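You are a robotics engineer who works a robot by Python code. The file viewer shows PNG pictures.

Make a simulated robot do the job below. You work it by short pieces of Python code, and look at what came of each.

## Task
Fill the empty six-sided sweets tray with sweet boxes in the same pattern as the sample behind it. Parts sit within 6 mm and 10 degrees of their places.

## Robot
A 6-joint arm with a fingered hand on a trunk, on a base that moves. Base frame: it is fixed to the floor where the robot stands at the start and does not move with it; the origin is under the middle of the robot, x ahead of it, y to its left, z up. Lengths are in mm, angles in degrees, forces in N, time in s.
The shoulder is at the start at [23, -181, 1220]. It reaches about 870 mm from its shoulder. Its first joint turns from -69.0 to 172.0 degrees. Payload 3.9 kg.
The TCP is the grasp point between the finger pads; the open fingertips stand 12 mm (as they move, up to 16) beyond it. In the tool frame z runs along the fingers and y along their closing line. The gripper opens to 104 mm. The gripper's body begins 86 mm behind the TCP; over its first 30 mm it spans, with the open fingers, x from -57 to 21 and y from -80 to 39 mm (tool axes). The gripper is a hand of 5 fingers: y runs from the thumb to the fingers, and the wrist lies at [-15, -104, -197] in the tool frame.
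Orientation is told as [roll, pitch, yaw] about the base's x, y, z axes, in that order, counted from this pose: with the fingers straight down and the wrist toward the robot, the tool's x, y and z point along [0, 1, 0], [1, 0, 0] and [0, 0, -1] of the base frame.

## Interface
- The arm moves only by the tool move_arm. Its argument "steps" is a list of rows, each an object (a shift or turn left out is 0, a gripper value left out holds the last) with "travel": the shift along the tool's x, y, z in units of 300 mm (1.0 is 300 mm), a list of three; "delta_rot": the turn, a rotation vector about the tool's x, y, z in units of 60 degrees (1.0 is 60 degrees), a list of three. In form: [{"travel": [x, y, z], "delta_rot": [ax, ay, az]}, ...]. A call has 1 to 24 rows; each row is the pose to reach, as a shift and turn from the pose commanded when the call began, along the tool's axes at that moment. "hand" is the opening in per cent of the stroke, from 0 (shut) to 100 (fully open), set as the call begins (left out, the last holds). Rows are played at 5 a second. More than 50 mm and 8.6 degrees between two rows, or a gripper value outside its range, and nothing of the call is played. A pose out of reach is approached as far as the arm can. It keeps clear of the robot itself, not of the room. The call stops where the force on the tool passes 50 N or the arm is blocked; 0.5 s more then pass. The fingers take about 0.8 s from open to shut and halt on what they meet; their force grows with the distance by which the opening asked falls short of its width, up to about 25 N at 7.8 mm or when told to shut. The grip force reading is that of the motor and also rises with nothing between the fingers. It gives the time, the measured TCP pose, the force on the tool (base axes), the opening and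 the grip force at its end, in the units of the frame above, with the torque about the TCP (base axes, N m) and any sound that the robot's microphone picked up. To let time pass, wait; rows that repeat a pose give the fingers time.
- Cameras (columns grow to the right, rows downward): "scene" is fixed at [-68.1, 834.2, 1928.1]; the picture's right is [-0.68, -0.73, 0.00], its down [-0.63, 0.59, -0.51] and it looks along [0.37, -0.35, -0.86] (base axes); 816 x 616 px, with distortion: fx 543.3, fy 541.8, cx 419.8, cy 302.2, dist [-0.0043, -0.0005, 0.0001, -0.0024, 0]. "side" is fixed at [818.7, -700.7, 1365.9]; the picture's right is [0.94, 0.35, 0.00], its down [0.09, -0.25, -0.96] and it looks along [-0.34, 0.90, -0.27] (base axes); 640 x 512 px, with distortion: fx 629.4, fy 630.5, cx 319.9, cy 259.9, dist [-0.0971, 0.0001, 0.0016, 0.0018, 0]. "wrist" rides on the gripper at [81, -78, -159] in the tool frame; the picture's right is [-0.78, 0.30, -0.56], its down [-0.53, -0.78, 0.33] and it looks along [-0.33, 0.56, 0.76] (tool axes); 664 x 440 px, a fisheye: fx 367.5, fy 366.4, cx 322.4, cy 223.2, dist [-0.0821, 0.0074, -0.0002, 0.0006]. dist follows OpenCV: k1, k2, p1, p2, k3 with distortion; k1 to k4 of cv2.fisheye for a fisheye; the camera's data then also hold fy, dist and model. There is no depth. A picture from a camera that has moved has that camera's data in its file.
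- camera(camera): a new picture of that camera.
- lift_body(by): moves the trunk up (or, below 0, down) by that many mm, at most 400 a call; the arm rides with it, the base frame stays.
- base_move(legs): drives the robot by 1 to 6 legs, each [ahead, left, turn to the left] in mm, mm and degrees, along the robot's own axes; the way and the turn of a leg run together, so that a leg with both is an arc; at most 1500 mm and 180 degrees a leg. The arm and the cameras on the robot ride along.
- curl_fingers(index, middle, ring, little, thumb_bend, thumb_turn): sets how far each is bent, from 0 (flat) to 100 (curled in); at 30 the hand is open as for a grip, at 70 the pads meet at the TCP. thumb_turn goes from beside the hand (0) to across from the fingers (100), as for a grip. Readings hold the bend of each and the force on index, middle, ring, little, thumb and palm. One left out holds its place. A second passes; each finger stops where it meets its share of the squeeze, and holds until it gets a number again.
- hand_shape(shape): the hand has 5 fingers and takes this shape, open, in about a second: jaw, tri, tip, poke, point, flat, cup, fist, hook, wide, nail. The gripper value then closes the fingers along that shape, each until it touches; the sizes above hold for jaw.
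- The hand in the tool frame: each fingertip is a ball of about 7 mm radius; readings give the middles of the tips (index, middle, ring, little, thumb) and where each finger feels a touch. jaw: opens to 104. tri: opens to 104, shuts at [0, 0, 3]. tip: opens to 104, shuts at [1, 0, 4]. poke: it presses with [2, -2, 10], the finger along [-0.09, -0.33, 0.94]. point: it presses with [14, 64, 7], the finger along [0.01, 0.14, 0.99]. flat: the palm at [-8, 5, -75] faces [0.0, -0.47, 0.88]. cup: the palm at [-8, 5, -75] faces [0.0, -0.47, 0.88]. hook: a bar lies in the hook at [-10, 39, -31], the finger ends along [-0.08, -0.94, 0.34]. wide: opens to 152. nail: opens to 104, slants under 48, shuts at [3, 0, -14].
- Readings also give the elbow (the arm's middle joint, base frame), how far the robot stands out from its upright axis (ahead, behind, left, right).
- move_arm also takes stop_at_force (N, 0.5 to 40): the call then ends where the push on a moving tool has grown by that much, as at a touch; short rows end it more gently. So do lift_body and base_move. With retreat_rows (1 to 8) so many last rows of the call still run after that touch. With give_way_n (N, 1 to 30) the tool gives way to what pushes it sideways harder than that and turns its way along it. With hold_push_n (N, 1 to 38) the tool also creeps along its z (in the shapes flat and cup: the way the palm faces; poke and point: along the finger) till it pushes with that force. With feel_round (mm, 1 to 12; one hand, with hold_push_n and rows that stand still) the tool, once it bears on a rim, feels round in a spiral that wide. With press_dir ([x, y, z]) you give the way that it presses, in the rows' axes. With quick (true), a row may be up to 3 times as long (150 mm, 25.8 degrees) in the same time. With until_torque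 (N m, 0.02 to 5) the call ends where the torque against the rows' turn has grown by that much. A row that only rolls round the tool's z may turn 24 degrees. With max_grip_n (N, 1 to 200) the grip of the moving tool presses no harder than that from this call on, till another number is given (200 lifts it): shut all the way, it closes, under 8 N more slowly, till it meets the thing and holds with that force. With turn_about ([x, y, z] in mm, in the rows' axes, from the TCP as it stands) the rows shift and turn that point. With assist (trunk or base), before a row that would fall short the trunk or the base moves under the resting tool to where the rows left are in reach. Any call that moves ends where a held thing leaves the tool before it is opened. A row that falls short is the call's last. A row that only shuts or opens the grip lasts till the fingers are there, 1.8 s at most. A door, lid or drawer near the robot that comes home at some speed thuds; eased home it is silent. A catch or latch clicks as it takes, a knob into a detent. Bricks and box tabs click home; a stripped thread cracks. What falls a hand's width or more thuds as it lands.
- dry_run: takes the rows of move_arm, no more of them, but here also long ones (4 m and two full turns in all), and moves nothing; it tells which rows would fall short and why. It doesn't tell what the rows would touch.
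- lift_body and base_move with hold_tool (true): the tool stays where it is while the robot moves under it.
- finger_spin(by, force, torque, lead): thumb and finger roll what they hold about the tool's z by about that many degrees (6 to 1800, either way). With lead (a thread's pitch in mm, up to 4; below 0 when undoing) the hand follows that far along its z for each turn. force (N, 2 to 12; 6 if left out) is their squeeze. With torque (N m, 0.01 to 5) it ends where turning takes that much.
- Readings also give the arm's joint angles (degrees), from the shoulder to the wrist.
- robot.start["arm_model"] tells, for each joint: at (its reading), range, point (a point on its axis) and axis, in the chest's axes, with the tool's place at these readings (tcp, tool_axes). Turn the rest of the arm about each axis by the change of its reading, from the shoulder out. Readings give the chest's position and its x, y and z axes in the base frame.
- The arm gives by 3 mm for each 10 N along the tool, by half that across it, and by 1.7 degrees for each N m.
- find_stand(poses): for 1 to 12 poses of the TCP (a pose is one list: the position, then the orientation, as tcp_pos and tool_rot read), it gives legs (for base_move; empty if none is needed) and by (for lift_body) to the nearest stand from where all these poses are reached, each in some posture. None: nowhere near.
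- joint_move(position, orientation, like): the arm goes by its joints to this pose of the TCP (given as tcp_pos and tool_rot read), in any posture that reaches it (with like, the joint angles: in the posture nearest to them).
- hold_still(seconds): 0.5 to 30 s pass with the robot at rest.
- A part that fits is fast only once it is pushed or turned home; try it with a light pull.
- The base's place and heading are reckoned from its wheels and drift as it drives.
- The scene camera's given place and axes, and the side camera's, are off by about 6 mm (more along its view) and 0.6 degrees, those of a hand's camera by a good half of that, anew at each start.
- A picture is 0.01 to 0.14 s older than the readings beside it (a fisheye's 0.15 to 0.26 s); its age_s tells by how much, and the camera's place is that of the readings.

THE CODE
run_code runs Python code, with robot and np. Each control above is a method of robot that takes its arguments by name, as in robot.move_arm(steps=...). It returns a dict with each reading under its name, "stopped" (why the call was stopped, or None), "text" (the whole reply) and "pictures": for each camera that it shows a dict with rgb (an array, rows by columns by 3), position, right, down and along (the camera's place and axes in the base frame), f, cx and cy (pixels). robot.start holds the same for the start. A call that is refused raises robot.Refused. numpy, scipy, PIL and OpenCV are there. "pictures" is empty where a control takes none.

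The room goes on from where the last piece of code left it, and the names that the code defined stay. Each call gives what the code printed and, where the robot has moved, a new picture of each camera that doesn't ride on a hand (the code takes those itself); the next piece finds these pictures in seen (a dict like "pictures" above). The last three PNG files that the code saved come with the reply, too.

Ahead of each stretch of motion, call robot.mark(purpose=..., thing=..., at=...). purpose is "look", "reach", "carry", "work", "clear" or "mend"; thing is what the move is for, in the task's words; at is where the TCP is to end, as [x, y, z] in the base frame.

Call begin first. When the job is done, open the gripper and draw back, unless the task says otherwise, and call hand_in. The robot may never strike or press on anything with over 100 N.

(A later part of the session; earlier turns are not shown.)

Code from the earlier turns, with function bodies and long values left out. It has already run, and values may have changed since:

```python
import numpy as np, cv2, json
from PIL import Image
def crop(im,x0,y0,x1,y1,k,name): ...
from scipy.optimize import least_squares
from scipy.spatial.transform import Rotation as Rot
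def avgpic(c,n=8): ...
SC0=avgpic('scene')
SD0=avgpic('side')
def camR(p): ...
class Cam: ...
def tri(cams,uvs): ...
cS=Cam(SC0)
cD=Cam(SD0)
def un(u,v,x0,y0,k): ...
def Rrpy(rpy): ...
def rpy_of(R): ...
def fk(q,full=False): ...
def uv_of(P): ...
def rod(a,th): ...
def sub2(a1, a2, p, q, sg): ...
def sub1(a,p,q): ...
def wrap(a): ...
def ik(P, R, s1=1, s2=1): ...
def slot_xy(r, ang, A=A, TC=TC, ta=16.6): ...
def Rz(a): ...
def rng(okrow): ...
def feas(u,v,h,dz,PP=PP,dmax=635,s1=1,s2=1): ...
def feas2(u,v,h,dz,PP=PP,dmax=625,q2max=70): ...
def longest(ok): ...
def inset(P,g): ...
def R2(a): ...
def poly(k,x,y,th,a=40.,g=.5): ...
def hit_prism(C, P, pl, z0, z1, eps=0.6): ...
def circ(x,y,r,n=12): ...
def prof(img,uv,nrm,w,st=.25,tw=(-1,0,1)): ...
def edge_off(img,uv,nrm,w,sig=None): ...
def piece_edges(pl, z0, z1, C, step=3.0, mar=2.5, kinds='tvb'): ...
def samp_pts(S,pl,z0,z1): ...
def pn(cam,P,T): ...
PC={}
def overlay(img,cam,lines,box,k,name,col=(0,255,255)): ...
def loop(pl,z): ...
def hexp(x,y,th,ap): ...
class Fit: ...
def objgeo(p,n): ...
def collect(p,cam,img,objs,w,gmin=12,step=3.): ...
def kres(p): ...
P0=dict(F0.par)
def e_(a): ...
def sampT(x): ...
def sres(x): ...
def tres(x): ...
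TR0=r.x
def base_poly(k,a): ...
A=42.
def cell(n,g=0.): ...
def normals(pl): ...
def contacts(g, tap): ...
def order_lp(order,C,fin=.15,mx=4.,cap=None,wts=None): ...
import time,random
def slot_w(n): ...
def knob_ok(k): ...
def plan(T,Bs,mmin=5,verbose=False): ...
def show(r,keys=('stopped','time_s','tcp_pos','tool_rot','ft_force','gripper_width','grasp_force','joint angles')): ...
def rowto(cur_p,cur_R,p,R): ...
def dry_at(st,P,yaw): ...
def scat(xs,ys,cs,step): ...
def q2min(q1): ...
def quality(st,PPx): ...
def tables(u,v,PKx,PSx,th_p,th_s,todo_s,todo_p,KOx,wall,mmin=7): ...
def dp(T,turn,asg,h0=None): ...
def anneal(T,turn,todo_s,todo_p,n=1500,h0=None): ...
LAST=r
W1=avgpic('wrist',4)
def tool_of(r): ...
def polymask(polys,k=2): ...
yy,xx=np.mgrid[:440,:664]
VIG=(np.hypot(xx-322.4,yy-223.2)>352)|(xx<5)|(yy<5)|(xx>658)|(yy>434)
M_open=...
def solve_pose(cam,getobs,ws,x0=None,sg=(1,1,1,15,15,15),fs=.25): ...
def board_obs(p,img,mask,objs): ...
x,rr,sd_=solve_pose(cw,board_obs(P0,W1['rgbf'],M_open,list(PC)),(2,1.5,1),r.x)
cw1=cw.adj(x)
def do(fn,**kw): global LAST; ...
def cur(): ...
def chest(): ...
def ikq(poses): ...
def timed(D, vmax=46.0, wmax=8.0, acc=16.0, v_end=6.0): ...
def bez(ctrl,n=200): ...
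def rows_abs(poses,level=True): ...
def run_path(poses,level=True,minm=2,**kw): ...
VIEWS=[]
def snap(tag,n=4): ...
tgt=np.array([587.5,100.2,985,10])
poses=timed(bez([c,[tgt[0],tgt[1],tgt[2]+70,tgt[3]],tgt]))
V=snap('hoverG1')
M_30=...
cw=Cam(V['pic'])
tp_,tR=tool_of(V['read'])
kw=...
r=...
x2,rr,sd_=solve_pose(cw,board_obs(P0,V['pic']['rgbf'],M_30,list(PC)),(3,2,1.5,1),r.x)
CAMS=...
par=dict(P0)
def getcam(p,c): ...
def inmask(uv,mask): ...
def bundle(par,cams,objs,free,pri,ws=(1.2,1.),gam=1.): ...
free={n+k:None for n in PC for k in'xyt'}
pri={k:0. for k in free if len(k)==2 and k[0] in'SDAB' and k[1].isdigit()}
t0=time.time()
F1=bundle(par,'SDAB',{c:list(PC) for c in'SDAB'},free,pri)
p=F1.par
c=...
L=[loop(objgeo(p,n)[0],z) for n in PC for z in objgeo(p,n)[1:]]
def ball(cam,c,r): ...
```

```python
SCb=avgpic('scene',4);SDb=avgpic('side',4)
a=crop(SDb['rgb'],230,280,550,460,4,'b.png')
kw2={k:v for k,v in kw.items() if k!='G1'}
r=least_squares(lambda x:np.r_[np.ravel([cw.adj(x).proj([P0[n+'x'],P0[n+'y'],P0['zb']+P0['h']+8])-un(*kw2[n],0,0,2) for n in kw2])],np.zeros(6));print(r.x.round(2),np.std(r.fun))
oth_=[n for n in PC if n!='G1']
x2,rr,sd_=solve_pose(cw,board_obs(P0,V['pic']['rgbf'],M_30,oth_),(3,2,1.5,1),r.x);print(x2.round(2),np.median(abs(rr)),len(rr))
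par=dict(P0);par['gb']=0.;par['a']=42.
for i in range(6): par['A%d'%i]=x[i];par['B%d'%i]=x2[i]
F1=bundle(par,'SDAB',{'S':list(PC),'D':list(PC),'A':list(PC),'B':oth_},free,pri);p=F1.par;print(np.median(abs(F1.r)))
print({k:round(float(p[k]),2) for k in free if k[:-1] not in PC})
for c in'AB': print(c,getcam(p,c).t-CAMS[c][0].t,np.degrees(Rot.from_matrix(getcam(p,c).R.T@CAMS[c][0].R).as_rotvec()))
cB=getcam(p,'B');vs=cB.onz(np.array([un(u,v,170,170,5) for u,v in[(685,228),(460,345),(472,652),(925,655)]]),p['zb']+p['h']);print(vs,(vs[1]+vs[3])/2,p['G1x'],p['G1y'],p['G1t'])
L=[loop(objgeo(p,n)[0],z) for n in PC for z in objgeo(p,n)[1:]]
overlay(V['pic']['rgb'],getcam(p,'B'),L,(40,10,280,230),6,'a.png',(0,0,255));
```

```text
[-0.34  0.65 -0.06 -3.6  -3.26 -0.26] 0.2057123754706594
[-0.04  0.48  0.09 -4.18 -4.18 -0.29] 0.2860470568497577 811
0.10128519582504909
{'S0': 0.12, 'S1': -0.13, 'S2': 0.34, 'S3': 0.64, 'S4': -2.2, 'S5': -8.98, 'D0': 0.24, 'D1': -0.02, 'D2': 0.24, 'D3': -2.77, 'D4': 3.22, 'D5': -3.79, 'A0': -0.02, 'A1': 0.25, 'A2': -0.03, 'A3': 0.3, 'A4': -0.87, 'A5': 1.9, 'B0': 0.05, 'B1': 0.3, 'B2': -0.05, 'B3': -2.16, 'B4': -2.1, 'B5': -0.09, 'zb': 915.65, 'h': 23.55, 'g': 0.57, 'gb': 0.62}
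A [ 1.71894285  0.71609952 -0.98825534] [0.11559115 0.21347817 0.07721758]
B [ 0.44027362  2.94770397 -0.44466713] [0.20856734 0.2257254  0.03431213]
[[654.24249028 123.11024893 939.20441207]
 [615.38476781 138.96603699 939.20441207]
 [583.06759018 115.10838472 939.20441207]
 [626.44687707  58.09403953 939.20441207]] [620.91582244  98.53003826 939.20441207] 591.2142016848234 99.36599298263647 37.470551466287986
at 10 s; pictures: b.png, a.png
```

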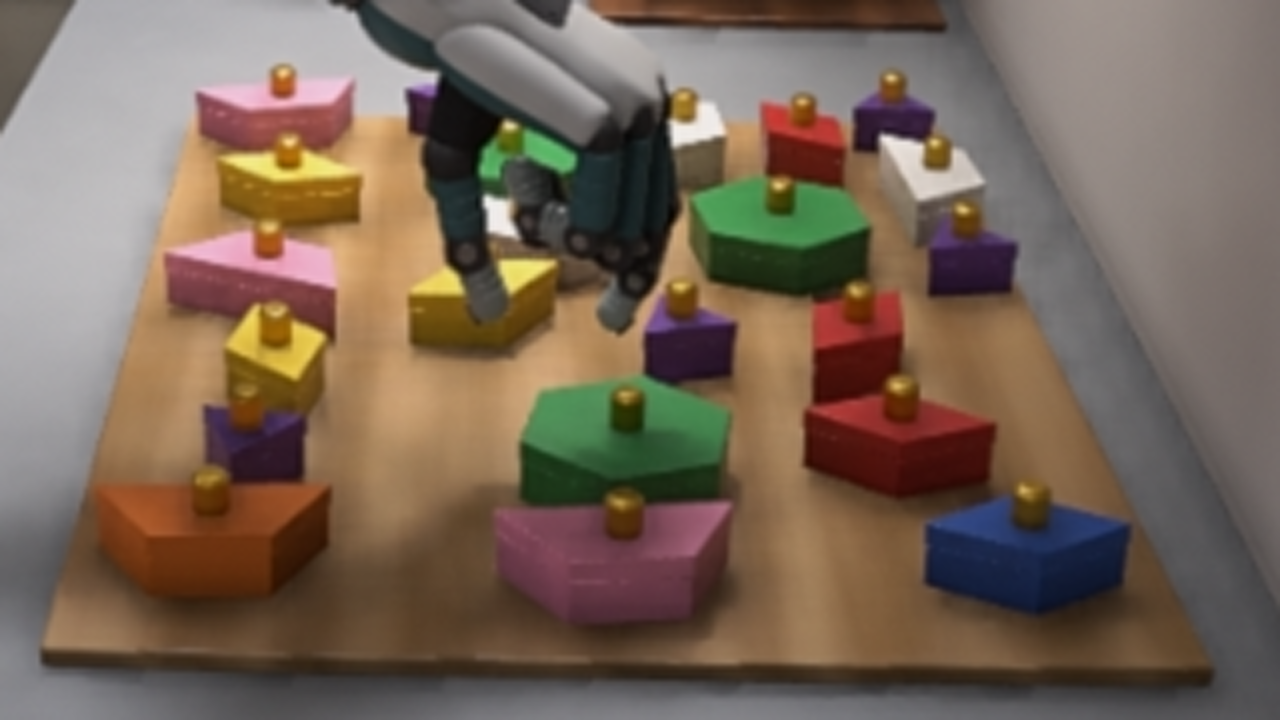

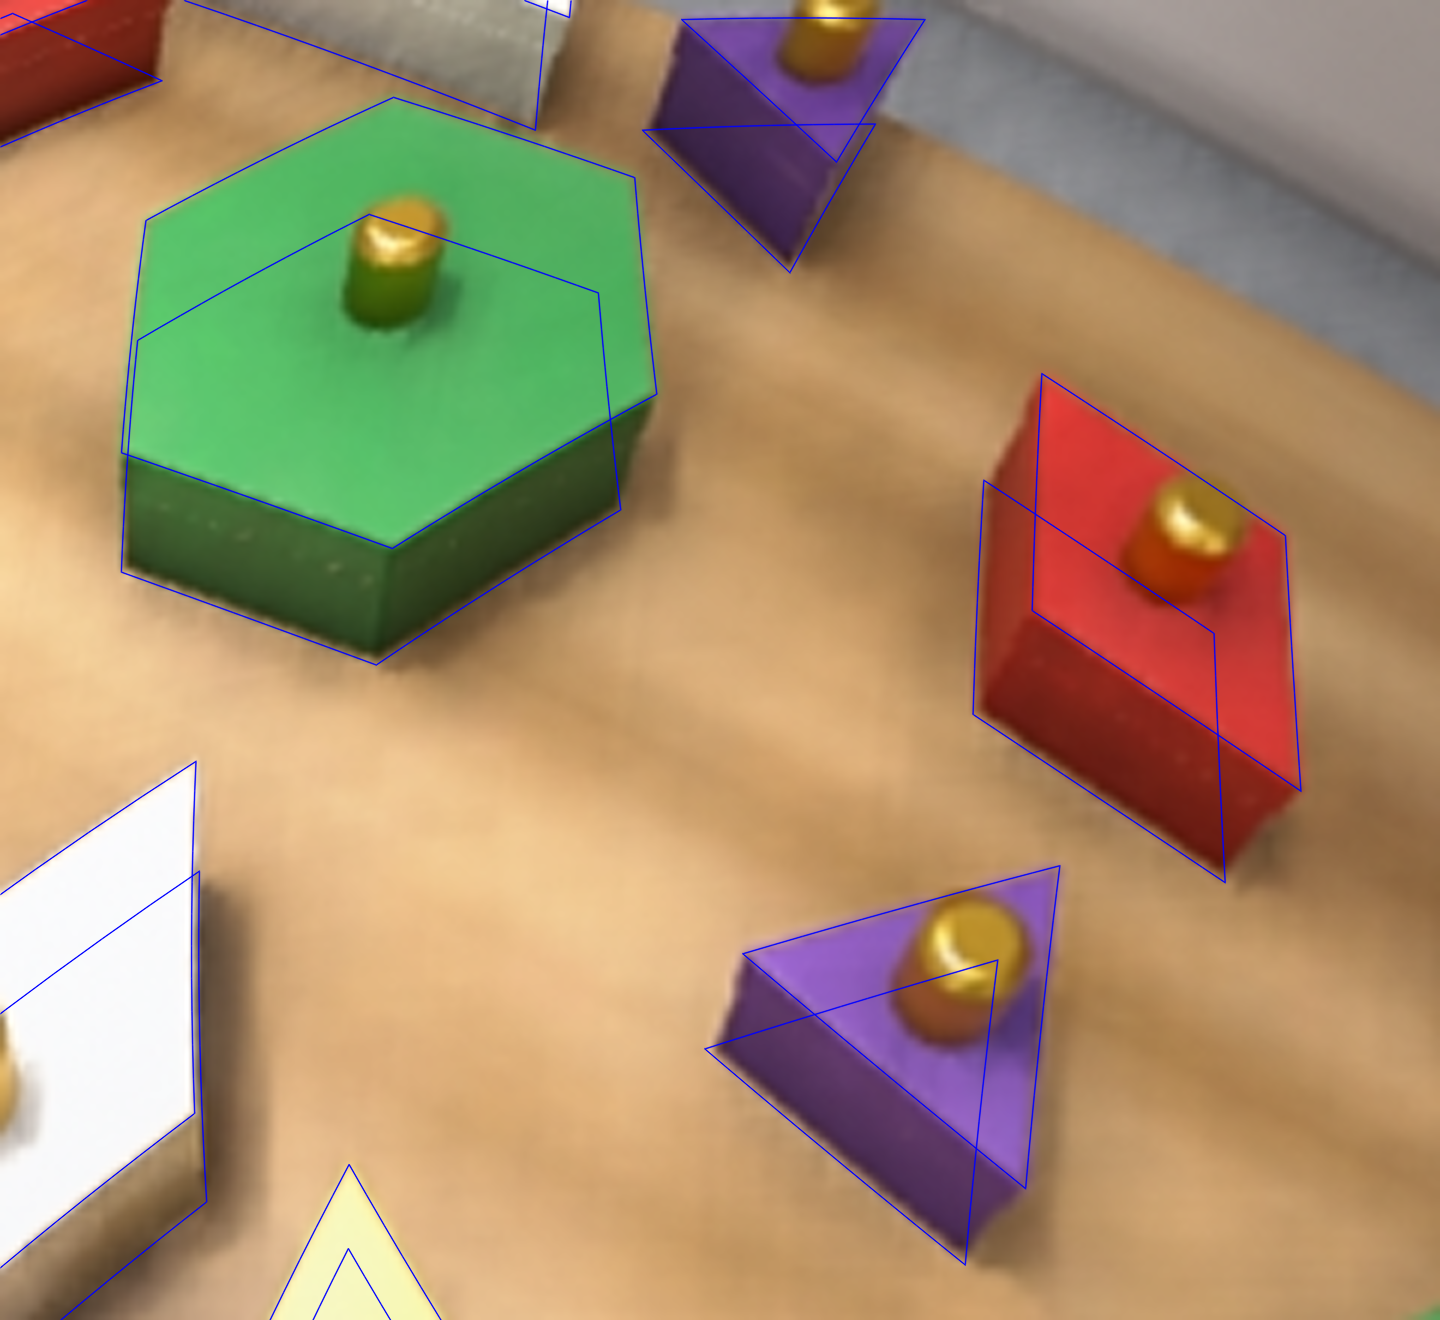

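```python
P1=dict(p);cS1=getcam(P1,'S');cD1=getcam(P1,'D')
ft=np.array(V['read']['fingertips'])
# nominal camera-in-tool
Rct0=np.mean([Cam(v['pic']).R@tool_of(v['read'])[1] for v in VIEWS],0);U_,_,V_=np.linalg.svd(Rct0);Rct0=U_@V_
Rct=Rot.from_rotvec(np.radians([.02,.27,-.04])).as_matrix()@Rct0;tct=np.array([81.9,-77.5,-158.6])
def tool_from_cam(cam): R=cam.R.T@Rct;return cam.t-R@tct,R
def show_tips(d):
    pT,RT=tool_from_cam(cB);T=[pT+RT@(ft[i]+d) for i in(0,4)]
    a=overlay(V['pic']['rgb'],cB,[ball(cB,c,6.8) for c in T],(275,230,365,365),8,None)
    b=overlay(SDb['rgb'],cD1,[ball(cD1,c,6.8) for c in T],(330,320,405,387),16,None)
    Image.fromarray(np.hstack([a[:1072],b])).save('a.png');print(pT,rpy_of(RT))
Ii=tri([cB,cD1],[un(487,398,260,200,7),un(617,313,230,280,4)]);It=tri([cB,cD1],[un(303,886,260,200,7),un(487,303,230,280,4)])
pT,RT=tool_from_cam(cB);print(RT.T@(Ii[0]-pT)-ft[0],Ii[1],RT.T@(It[0]-pT)-ft[4],It[1])
show_tips(np.array([1.,2.,-.5]))
```

```text
[-0.36052336  3.21955532  2.45523208] [array([ 0.2, -0.6]), array([-0.2,  0.1])] [-0.39162759  2.28165977  2.53147305] [array([-0.4,  1.5]), array([ 0.6, -0.1])]
[588.42501098 104.01942841 984.50419245] [-0.22528014 -0.01892967  9.98367775]
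at 10 s; pictures: a.png
```

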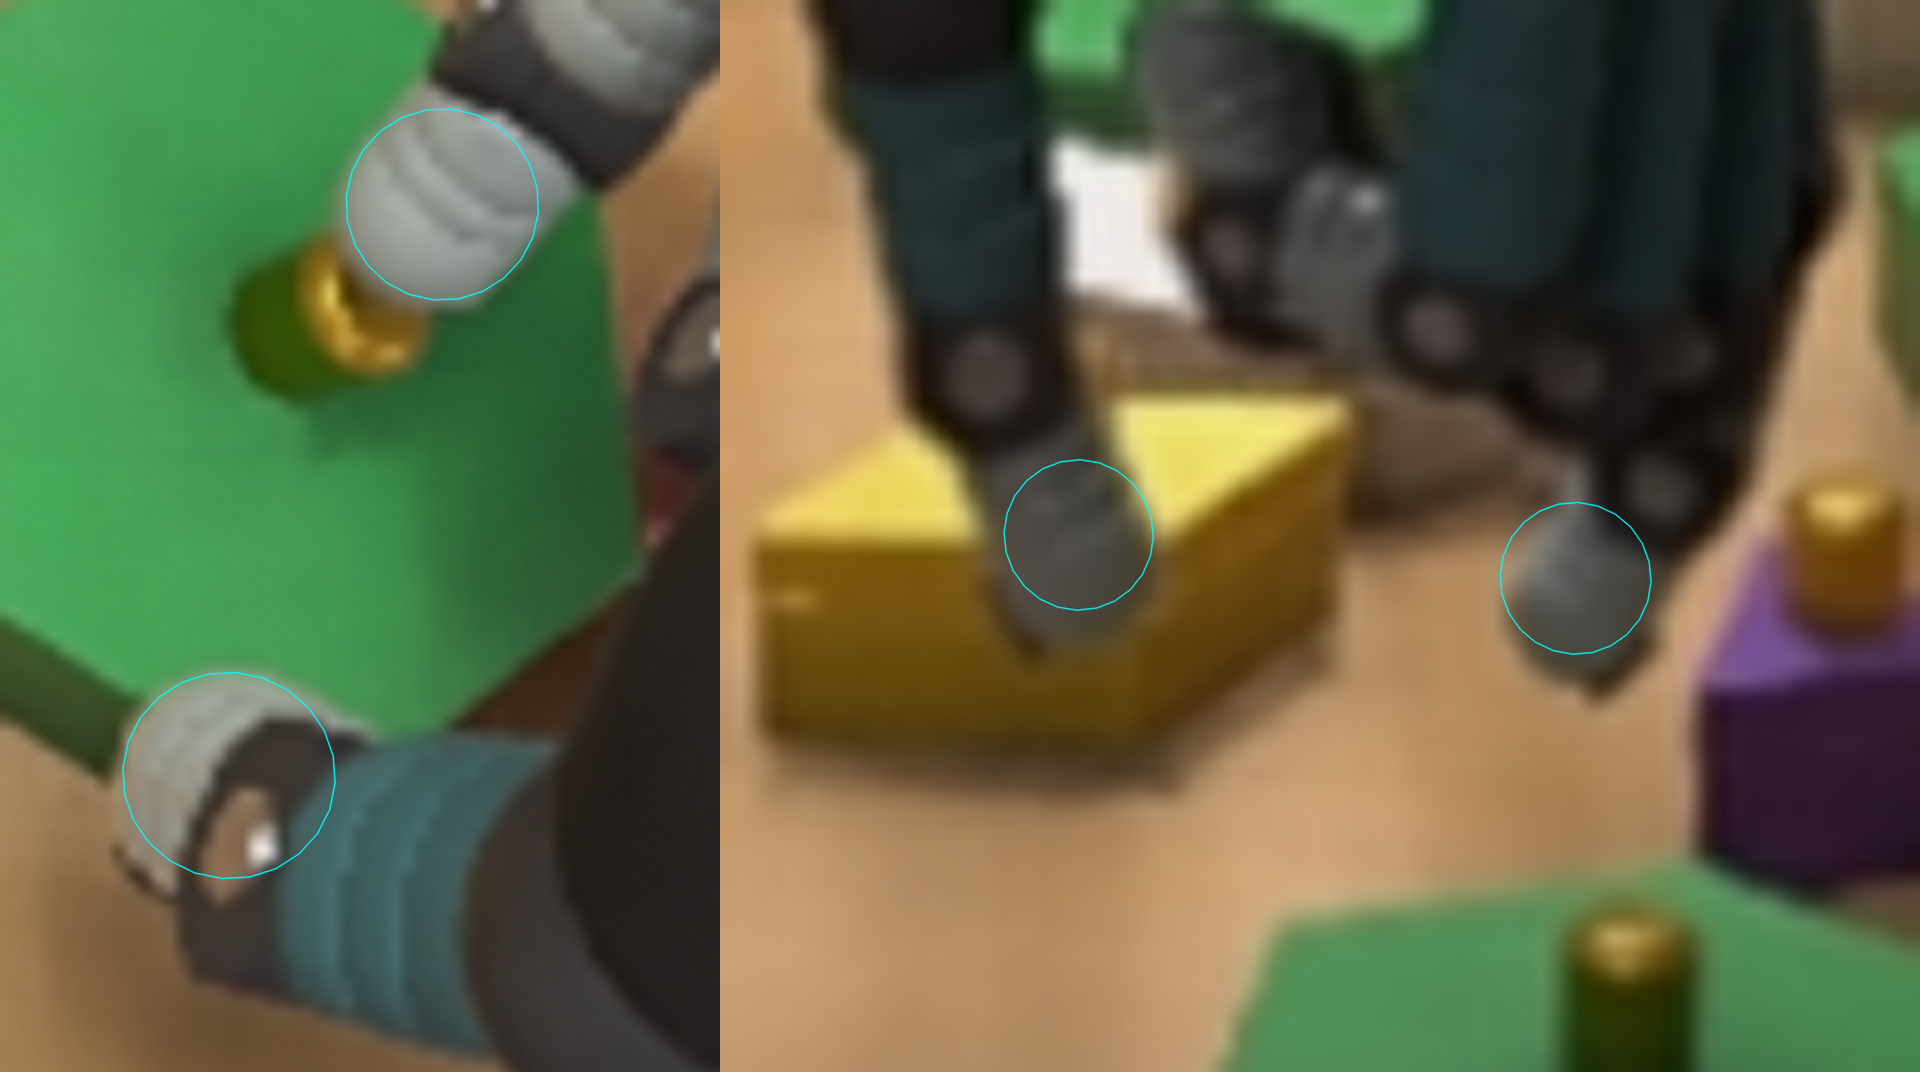

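```python
tct=np.array([82.1,-80.2,-160.9])
GT,GB,HH,KR,KH=.55,1.15,23.7,6.,14.
class Obj:
    def __init__(s,name,x,y,th,z,R=None):
        s.name=name;s.k=name[0];s.t=np.array([x,y,z],float);s.R=Rz(th) if R is None else R
    @property
    def th(s): return np.degrees(np.arctan2(s.R[1,0],s.R[0,0]))
    def moved(s,d):
        # d: rx,ry,rz (deg, world axes, about the lid's middle), dx,dy,dz
        dR=Rot.from_rotvec(np.radians(d[:3])).as_matrix();c=s.t+s.R@[0,0,HH];o=Obj(s.name,0,0,0,0,dR@s.R);o.t=c+np.array(d[3:6])-o.R@[0,0,HH];return o
    def w(s,P): return P@s.R.T+s.t
    def l(s,P): return (P-s.t)@s.R
    def top(s): return inset(base_poly(s.k,A),GT)
    def bot(s): return inset(base_poly(s.k,A),GB)
    def hides(s,C,P,own=False):
        c=s.l(C);q=s.l(P);h=hit_prism(c,q,circ(0,0,KR+1.5),HH,HH+KH+1)
        return h if own else h|hit_prism(c,q,inset(base_poly(s.k,A),GT-.2),0,HH,.3)
    def samples(s,C,step=1.5):
        c=s.l(C);out=[]
        for ty,pl,z in((0,s.top(),HH),(1,s.bot(),0.)):
            N=normals(pl)
            for i in range(len(pl)):
                a,b=pl[i],pl[(i+1)%len(pl)];L=np.linalg.norm(b-a);fr=(c[:2]-a)@N[i]/(c[2]-z)
                if ty==1 and fr<.11: continue
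                if ty==0 and .02<fr<.09: continue
                for f in np.linspace(2.5/L,1-2.5/L,int(L/step)): out.append(np.r_[a+(b-a)*f,z,(b-a)/L,0,ty,i,fr])
        return np.array(out)
    def lines(s): return [s.w(loop(s.top(),HH)),s.w(loop(s.bot(),0))]
def measure(cam,img,mask,objs,use,w,gmin=10,sep=2.8):
    # edge points of the objects in use; drops hidden samples and samples close to another visible edge
    al=[]
    for o in objs:
        S=o.samples(cam.t);P=o.w(S[:,:3]);uv=cam.proj(P);v=inmask(uv,mask) if mask is not None else np.ones(len(P),bool)
        if not v.any(): continue
        S=S[v];P=P[v];v=np.ones(len(P),bool)
        for m in objs:
            if m is o or m.k=='#' or o.k=='#' or np.linalg.norm(m.t[:2]-o.t[:2])<170: v&=~m.hides(cam.t,P,m is o)
        if v.any(): al.append((o,S[v])+pn(cam,P[v],S[v,3:6]@o.R.T))
    from scipy.spatial import cKDTree
    out={}
    if not al: return out
    for o,S,uv,nr in al:
        if o.name not in use: continue
        v=np.ones(len(S),bool);ot=[a[2] for a in al if a[0] is not o]
        if ot and sep:
            tr=cKDTree(np.concatenate(ot));v=(tr.query(uv)[0]>sep+.6)
        off,g=edge_off(img,uv,nr,w);n0=v.sum();v&=g>gmin
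        if v.any(): out[o.name]=dict(S=S[v],uv=(uv+off[:,None]*nr)[v],nr=nr[v],n0=n0,g=g[v])
    return out
def gn(F,sg,mu=None,fs=.2,x0=None):
    sg=np.array(sg,float);n=len(sg);x=np.zeros(n) if x0 is None else x0.copy();mu=np.zeros(n) if mu is None else mu
    r=F(x);J=np.stack([(F(x+.01*np.eye(n)[i])-r)/.01 for i in range(n)],1);dx=np.zeros(n)
    for k in range(10):
        rr=r+J@dx;f=fs*(2 if k<3 else 1);W=1/(1+(rr/(2*f))**2)/fs**2/6;H=J.T@(J*W[:,None])+np.diag(1/sg**2);dx=-np.linalg.solve(H,J.T@(W*r)+(x-mu)/sg**2)
    return x+dx,r+J@dx,np.sqrt(np.diag(np.linalg.inv(H)))
def resid(cam,o,m): return ((cam.proj(o.w(m['S'][:,:3]))-m['uv'])*m['nr']).sum(1)
def fit_obj(cam,img,mask,objs,o,ws=(4,2.5,1.5,1.),sg=(1e-3,1e-3,8,6,6,1e-3)):
    x=np.zeros(6);rest=[m for m in objs if m.name!=o.name]
    for w in ws:
        m=measure(cam,img,mask,rest+[o.moved(x)],[o.name],w).get(o.name)
        if m is None: return o,dict(n=0,inl=0,d=x,sd=x+9)
        x,r,sd=gn(lambda x:resid(cam,o.moved(x),m),sg,fs=max(.2,w/5),x0=x)
    return o.moved(x),dict(n=len(r),inl=round(float((abs(r)<.5).sum()/m['n0']),2),med=round(float(np.median(abs(r))),2),d=x.round(2),sd=sd.round(2))
def fit_cam(cam,img,mask,objs,use,ws=(4,2.5,1.5,1.),sg=(.5,.5,.5,6,6,6)):
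    x=np.zeros(6);D={o.name:o for o in objs}
    for w in ws:
        M=measure(cam.adj(x),img,mask,objs,use,w);P=np.concatenate([D[n].w(M[n]['S'][:,:3]) for n in M]);uv=np.concatenate([M[n]['uv'] for n in M]);nr=np.concatenate([M[n]['nr'] for n in M])
        x,r,sd=gn(lambda x:((cam.adj(x).proj(P)-uv)*nr).sum(1),sg,fs=max(.2,w/5),x0=x)
    return cam.adj(x),dict(n=len(r),inl=round(float((abs(r)<.5).sum()/sum(m['n0'] for m in M.values())),2),med=round(float(np.median(abs(r))),2),d=x.round(2),sd=sd.round(2))
ZB=P1['zb']+P1['h']-HH
BO={n:Obj(n,P1[n+'x'],P1[n+'y'],P1[n+'t'],ZB) for n in PC}
BO['G1'].t[:2]=[620.9,98.5]
img=V['pic']['rgbf'];t0=time.time()
cB2,inf=fit_cam(cB,img,M_30,list(BO.values()),[n for n in BO if n!='G1']);print(inf,time.time()-t0)
BO['G1'],inf=fit_obj(cB2,img,M_30,list(BO.values()),BO['G1']);print(BO['G1'].t,BO['G1'].th,inf)
V['cam']=cB2;pT,RT=tool_from_cam(cB2);print(pT,rpy_of(RT))
ln=BO['G1'].lines()+[BO[n].w(loop(circ(0,0,KR,24),z)) for n in('G1','T2','R2','R1') for z in(HH,HH+KH)]
overlay(V['pic']['rgb'],cB2,ln,(150,70,400,340),5,'a.png',(0,0,255));
```

```text
{'n': 1169, 'inl': 0.92, 'med': 0.15, 'd': array([-0.03, -0.01,  0.  , -0.08,  0.09,  0.1 ]), 'sd': array([0.02, 0.02, 0.01, 0.09, 0.1 , 0.06])} 1.0926179885864258
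[621.38262993  98.87312749 915.50440803] 37.271539148537926 {'n': 142, 'inl': 0.92, 'med': 0.16, 'd': array([-0.  ,  0.  , -0.2 ,  0.48,  0.37, -0.  ]), 'sd': array([0.  , 0.  , 0.19, 0.05, 0.05, 0.  ])}
[591.1636504  104.28208219 982.09138775] [-0.22632759 -0.0427841   9.99594659]
at 10 s; pictures: a.png
```

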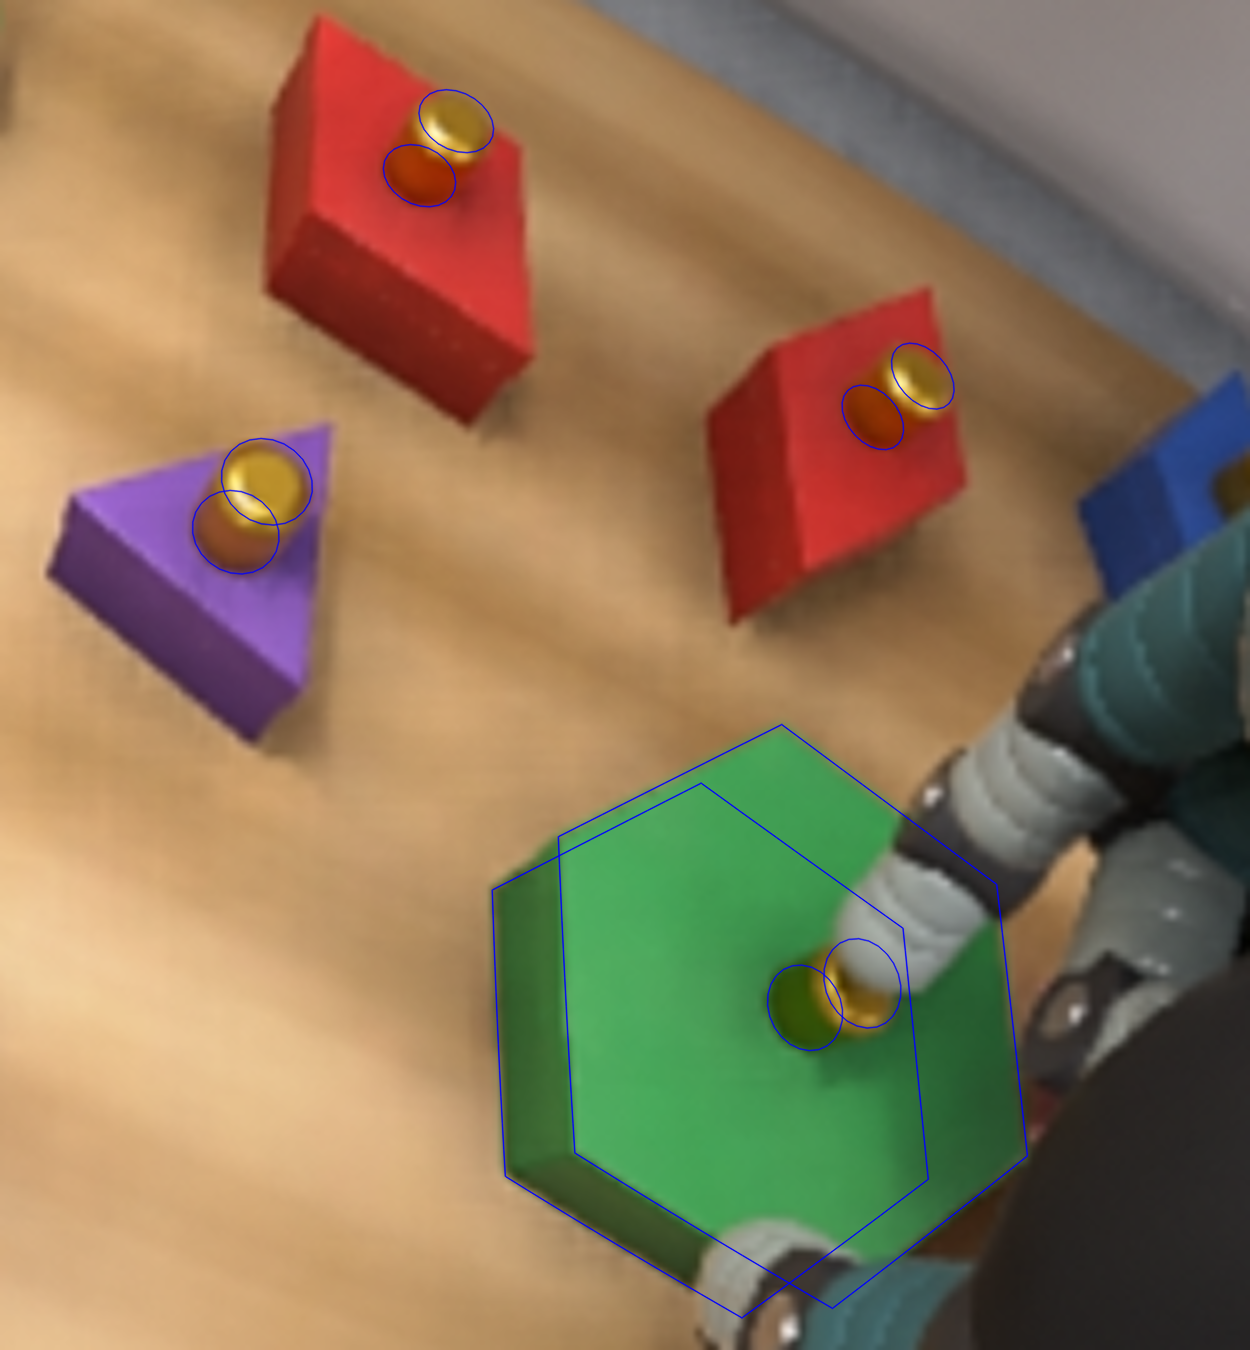

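```python
ZG=12.7
def rel_path(pT,RT,poses,**kw):
    # poses in the map frame; pT,RT the tool's pose in the map now
    e=rpy_of(RT);n=len(poses)
    rows=[rowto(pT,RT,q[:3],Rrpy([e[0]*(1-(i+1)/n),e[1]*(1-(i+1)/n),q[3]])) for i,q in enumerate(poses)]
    return do('move_arm',steps=rows,**kw)
def predict_cam(Vn,Vo):
    # carry the map pose of an earlier view over by the robot's own readings
    a=Cam(Vo['pic']);b=Cam(Vn['pic']);m=Vo['cam'];Q=m.R.T@Rct@Rct0.T@a.R;yw=np.degrees(np.arctan2(Q[1,0],Q[0,0]));Q=Rz(yw)
    return Cam(Vn['pic'],Rct@Rct0.T@b.R@Q.T,m.t+Q@(b.t-a.t))
c=np.r_[pT,rpy_of(RT)[2]];tgt=np.r_[BO['G1'].t[:2],ZB+HH+ZG,10.]
poses=timed(bez([c,np.r_[tgt[:2],c[2],10],np.r_[tgt[:2],c[2]-10,10],tgt]),vmax=14,acc=6,v_end=3);print(poses.round(1))
robot.mark(purpose='reach',thing='green six-sided sweet box',at=[618,96,955])
r=rel_path(pT,RT,poses);show(r)
V2=snap('atG1');c0=predict_cam(V2,V)
V2['cam'],inf=fit_cam(c0,V2['pic']['rgbf'],M_30,list(BO.values()),list(BO));print(inf)
pT,RT=tool_from_cam(V2['cam']);print(pT-tgt[:3],rpy_of(RT));print(tool_from_cam(c0)[0]-tgt[:3])
print(fit_obj(V2['cam'],V2['pic']['rgbf'],M_30,list(BO.values()),BO['G1'])[1])
overlay(V2['pic']['rgb'],V2['cam'],BO['G1'].lines(),(200,190,420,400),5,'a.png',(0,0,255));
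```

```text
[[601.9 102.4 981.5  10. ]
 [614.8 100.1 977.3  10. ]
 [620.8  99.  966.1  10. ]
 [621.4  98.9 957.   10. ]
 [621.4  98.9 951.9  10. ]]
{'stopped': None, 'time_s': 12.1, 'tcp_pos': [616.4, 96.3, 956.1], 'tool_rot': [0.4, -0.1, 10.0], 'ft_force': [-0.2, -0.2, 0.4], 'gripper_width': 29.7, 'grasp_force': 0.1, 'joint angles': [18.7, 43.4, 0.0, 75.0, 31.0, -61.6, 16.7]}
{'n': 1132, 'inl': 0.9, 'med': 0.16, 'd': array([-0.03,  0.06, -0.06,  0.9 , -0.26,  2.47]), 'sd': array([0.02, 0.02, 0.01, 0.09, 0.09, 0.04])}
[-1.75572502  0.1273491   0.94398241] [ 0.33694095 -0.09532179 10.03444127]
[-3.77521605  0.9312649   2.36315506]
{'n': 133, 'inl': 0.95, 'med': 0.12, 'd': array([ 0.  ,  0.  , -0.37, -0.07, -0.05, -0.  ]), 'sd': array([0.  , 0.  , 0.15, 0.04, 0.04, 0.  ])}
at 12 s; pictures: scene, side, a.png
```

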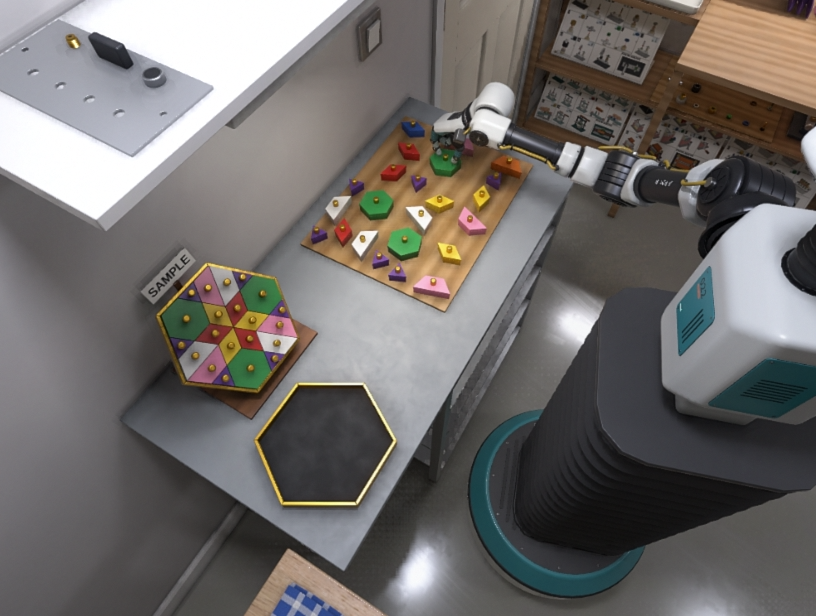

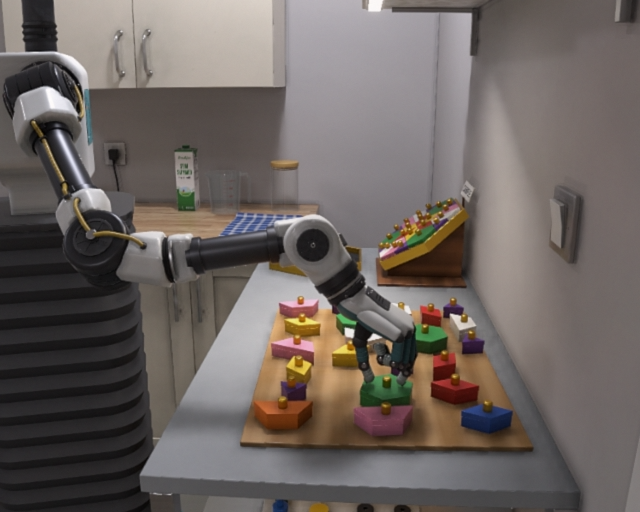

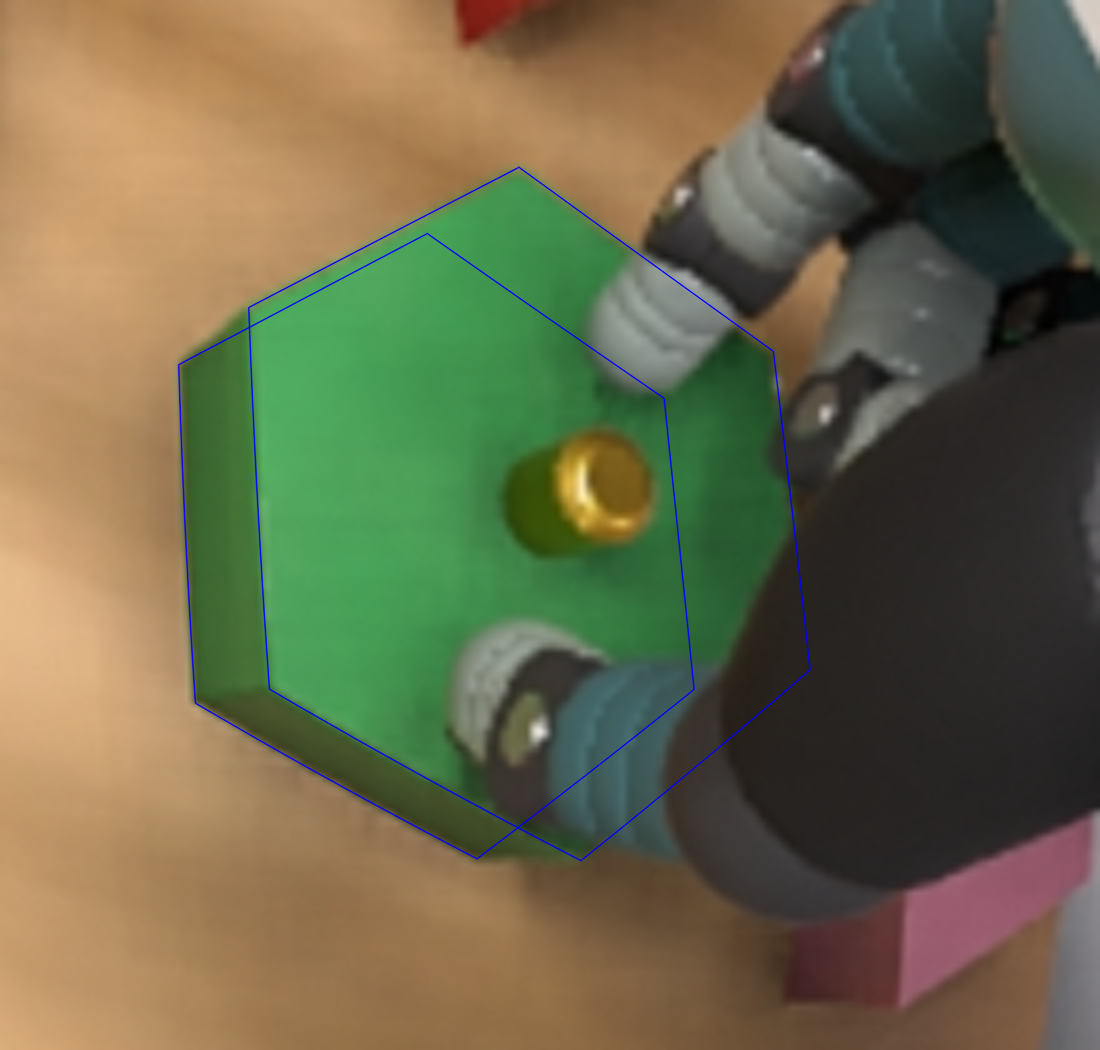

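```python
def predict_cam(Vn,Vo):
    # carry the map pose of an earlier view over by the TCP readings
    pa,Ra=tool_of(Vo['read']);pb,Rb=tool_of(Vn['read']);pm,Rm=tool_from_cam(Vo['cam']);Q=Rm@Ra.T;Q=Rz(np.degrees(np.arctan2(Q[1,0],Q[0,0])))
    R=Q@Rb;p=pm+Q@(pb-pa);return Cam(Vn['pic'],Rct@R.T,p+R@tct)
row=rowto(pT,RT,tgt[:3],RT)
r=do('move_arm',steps=[row]*3,hand=0,max_grip_n=6);print(r['text'])
V3=snap('shutG1');crop(V3['pic']['rgb'],0,0,664,440,2,'b.png');crop(V3['pic']['rgb'],200,190,420,400,5,'a.png')
```

```text
time_s: 13.2
tcp_pos: [617.1, 96.4, 956.0]
tool_rot: [0.4, -0.1, 10.0]
ft_force: [-0.7, 0.0, 0.6]
mean force: [-0.34, -0.04, -0.09]
ft_torque: [-0.02, -0.02, -0.03]
gripper_width: 8.2
grasp_force: 6.2
shape: tip
bend: [65.0, 93.0, 95.0, 96.0, 67.0, 100.0]
finger forces: [1.8, 0.1, 0.1, 0.0, 1.7, 0.0]
fingertips: [[1.2, 12.9, 3.8], [-8.8, -3.9, -46.4], [-25.3, -7.4, -54.8], [-36.2, -8.5, -61.8], [-0.3, -12.9, 2.8]]
touch: [[-0.2, 6.7, 3.5], -, -, -, [-0.7, -5.9, 2.5]]
joint angles: [19.3, 43.2, 0.0, 74.2, 31.0, -61.4, 16.2]
elbow: [205.1, 14.2, 1133.8]
joints allow a turn about the tool's z of: [90.0, -50.0]
trunk travel left (down, up): [-450.0, 7.0]
robot x, y, heading: [-120.7, 279.4, 35.3]
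stands out: [544.0, 284.0, 284.0, 644.0]
chest position: [-146.4, 258.7, 1345.4]
chest axes: [[0.8181, 0.5751, -0.0009], [-0.5751, 0.8181, 0.0039], [0.003, -0.0026, 1.0]]
at 13 s; pictures: scene, side, b.png, a.png
```

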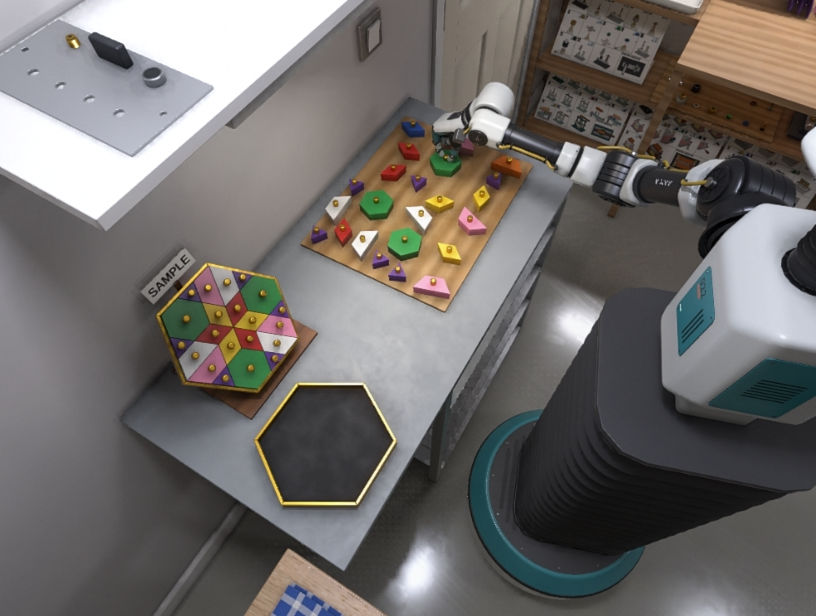

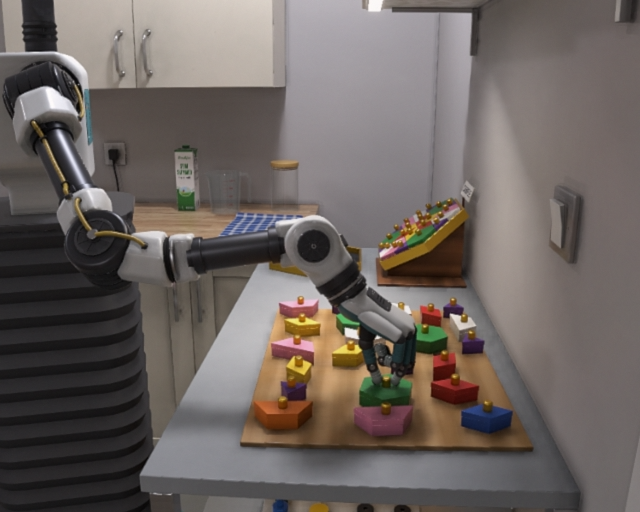

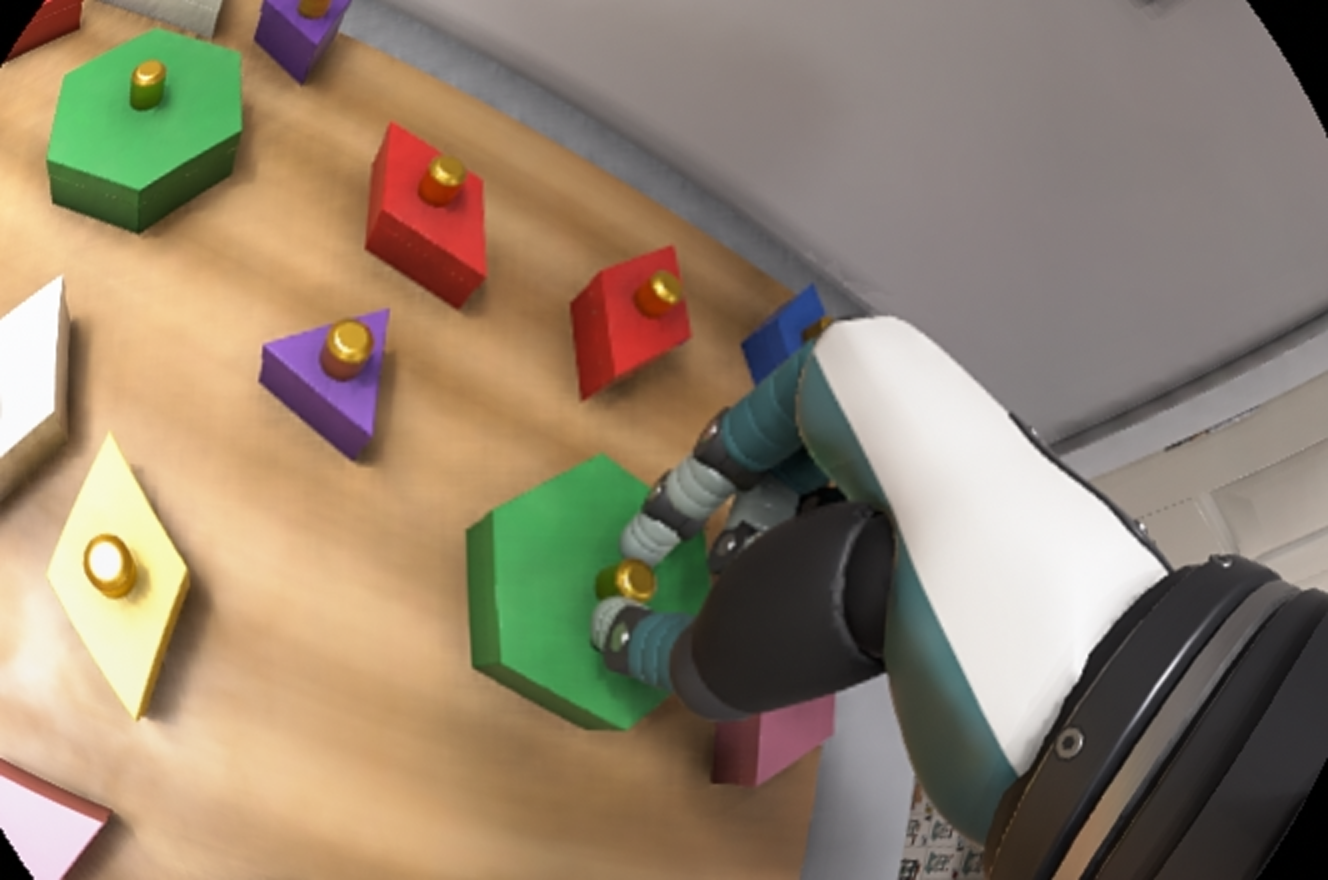

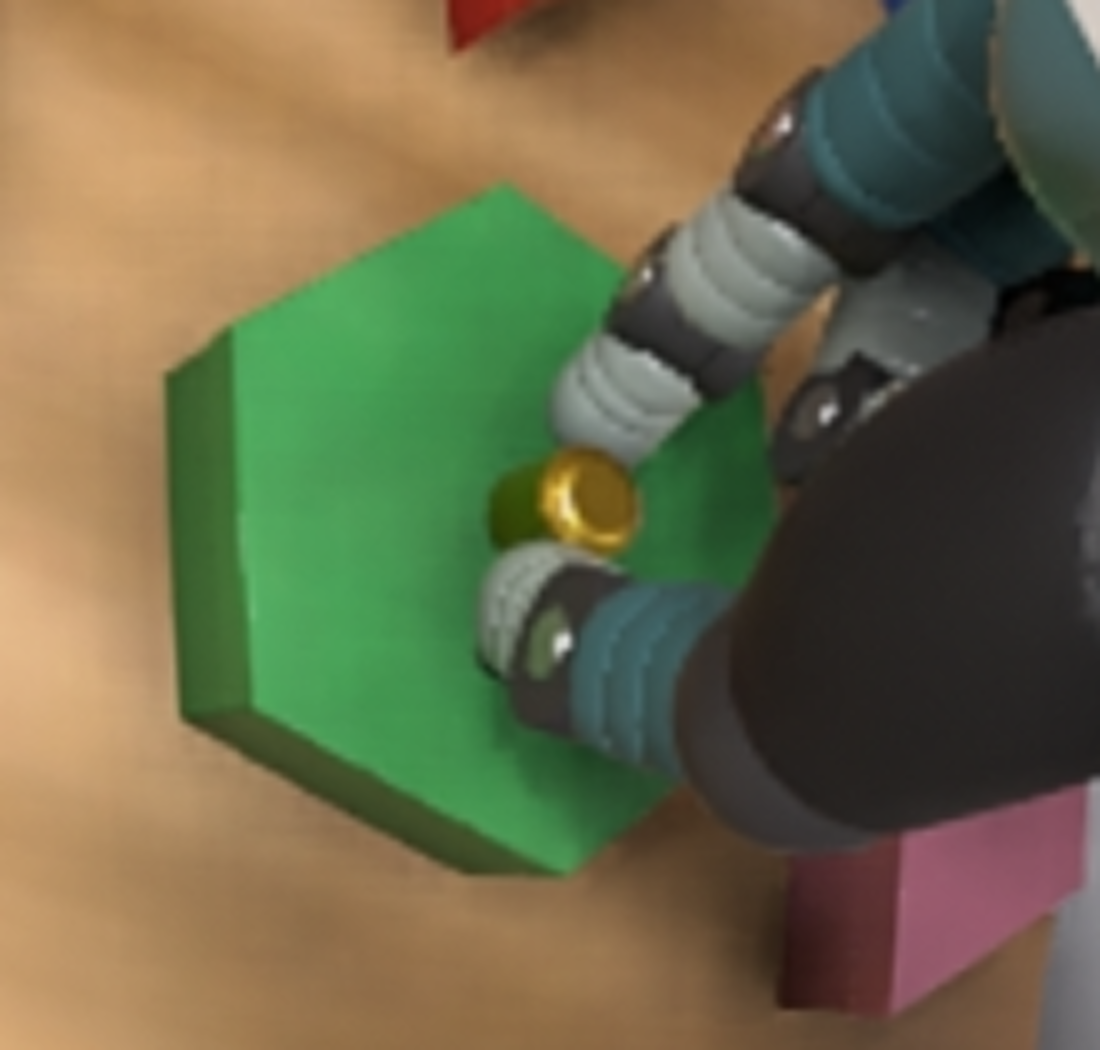

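```python
M_sh=polymask([[(614,545),(620,518),(640,500),(650,475),(685,450),(700,412),(820,312),(900,308),(1030,420),(1170,555),(1328,560),(1328,880),(975,880),(880,690),(770,718),(700,728),(665,700),(605,678),(584,640),(590,570),(612,560)]])|VIG
c0=predict_cam(V3,V2);img=V3['pic']['rgbf']
V3['cam'],inf=fit_cam(c0,img,M_sh,list(BO.values()),[n for n in BO if n!='G1']);print(inf)
pT,RT=tool_from_cam(V3['cam']);print(pT-tgt[:3],rpy_of(RT))
o,inf=fit_obj(V3['cam'],img,M_sh,list(BO.values()),BO['G1']);print(inf)
o6,inf=fit_obj(V3['cam'],img,M_sh,list(BO.values()),o,sg=(3,3,5,3,3,3));print(inf)
def in_tool(o,cam):
    p,R=tool_from_cam(cam);return R.T@(o.t-p),R.T@o.R
def from_tool(name,h,cam):
    p,R=tool_from_cam(cam);o=Obj(name,0,0,0,0,R@h[1]);o.t=p+R@h[0];return o
HELD=in_tool(o,V3['cam']);print(HELD[0])
```

```text
{'n': 1020, 'inl': 0.9, 'med': 0.18, 'd': array([ 0.01, -0.07,  0.04,  0.63, -0.32,  0.18]), 'sd': array([0.02, 0.02, 0.01, 0.1 , 0.1 , 0.04])}
[-0.38878137 -0.25727856  1.28936506] [ 0.3230151  -0.11286301 10.03612276]
{'n': 156, 'inl': 0.94, 'med': 0.14, 'd': array([-0.  ,  0.  , -0.1 , -1.28, -0.01, -0.  ]), 'sd': array([0.  , 0.  , 0.14, 0.04, 0.04, 0.  ])}
{'n': 156, 'inl': 0.94, 'med': 0.1, 'd': array([-0.42,  0.26, -0.19,  0.06,  0.  , -0.11]), 'sd': array([0.24, 0.15, 0.16, 0.08, 0.06, 0.21])}
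[ 0.1826386  -0.9065482  37.68928975]
at 13 s; pictures: none, as the robot has not moved
```

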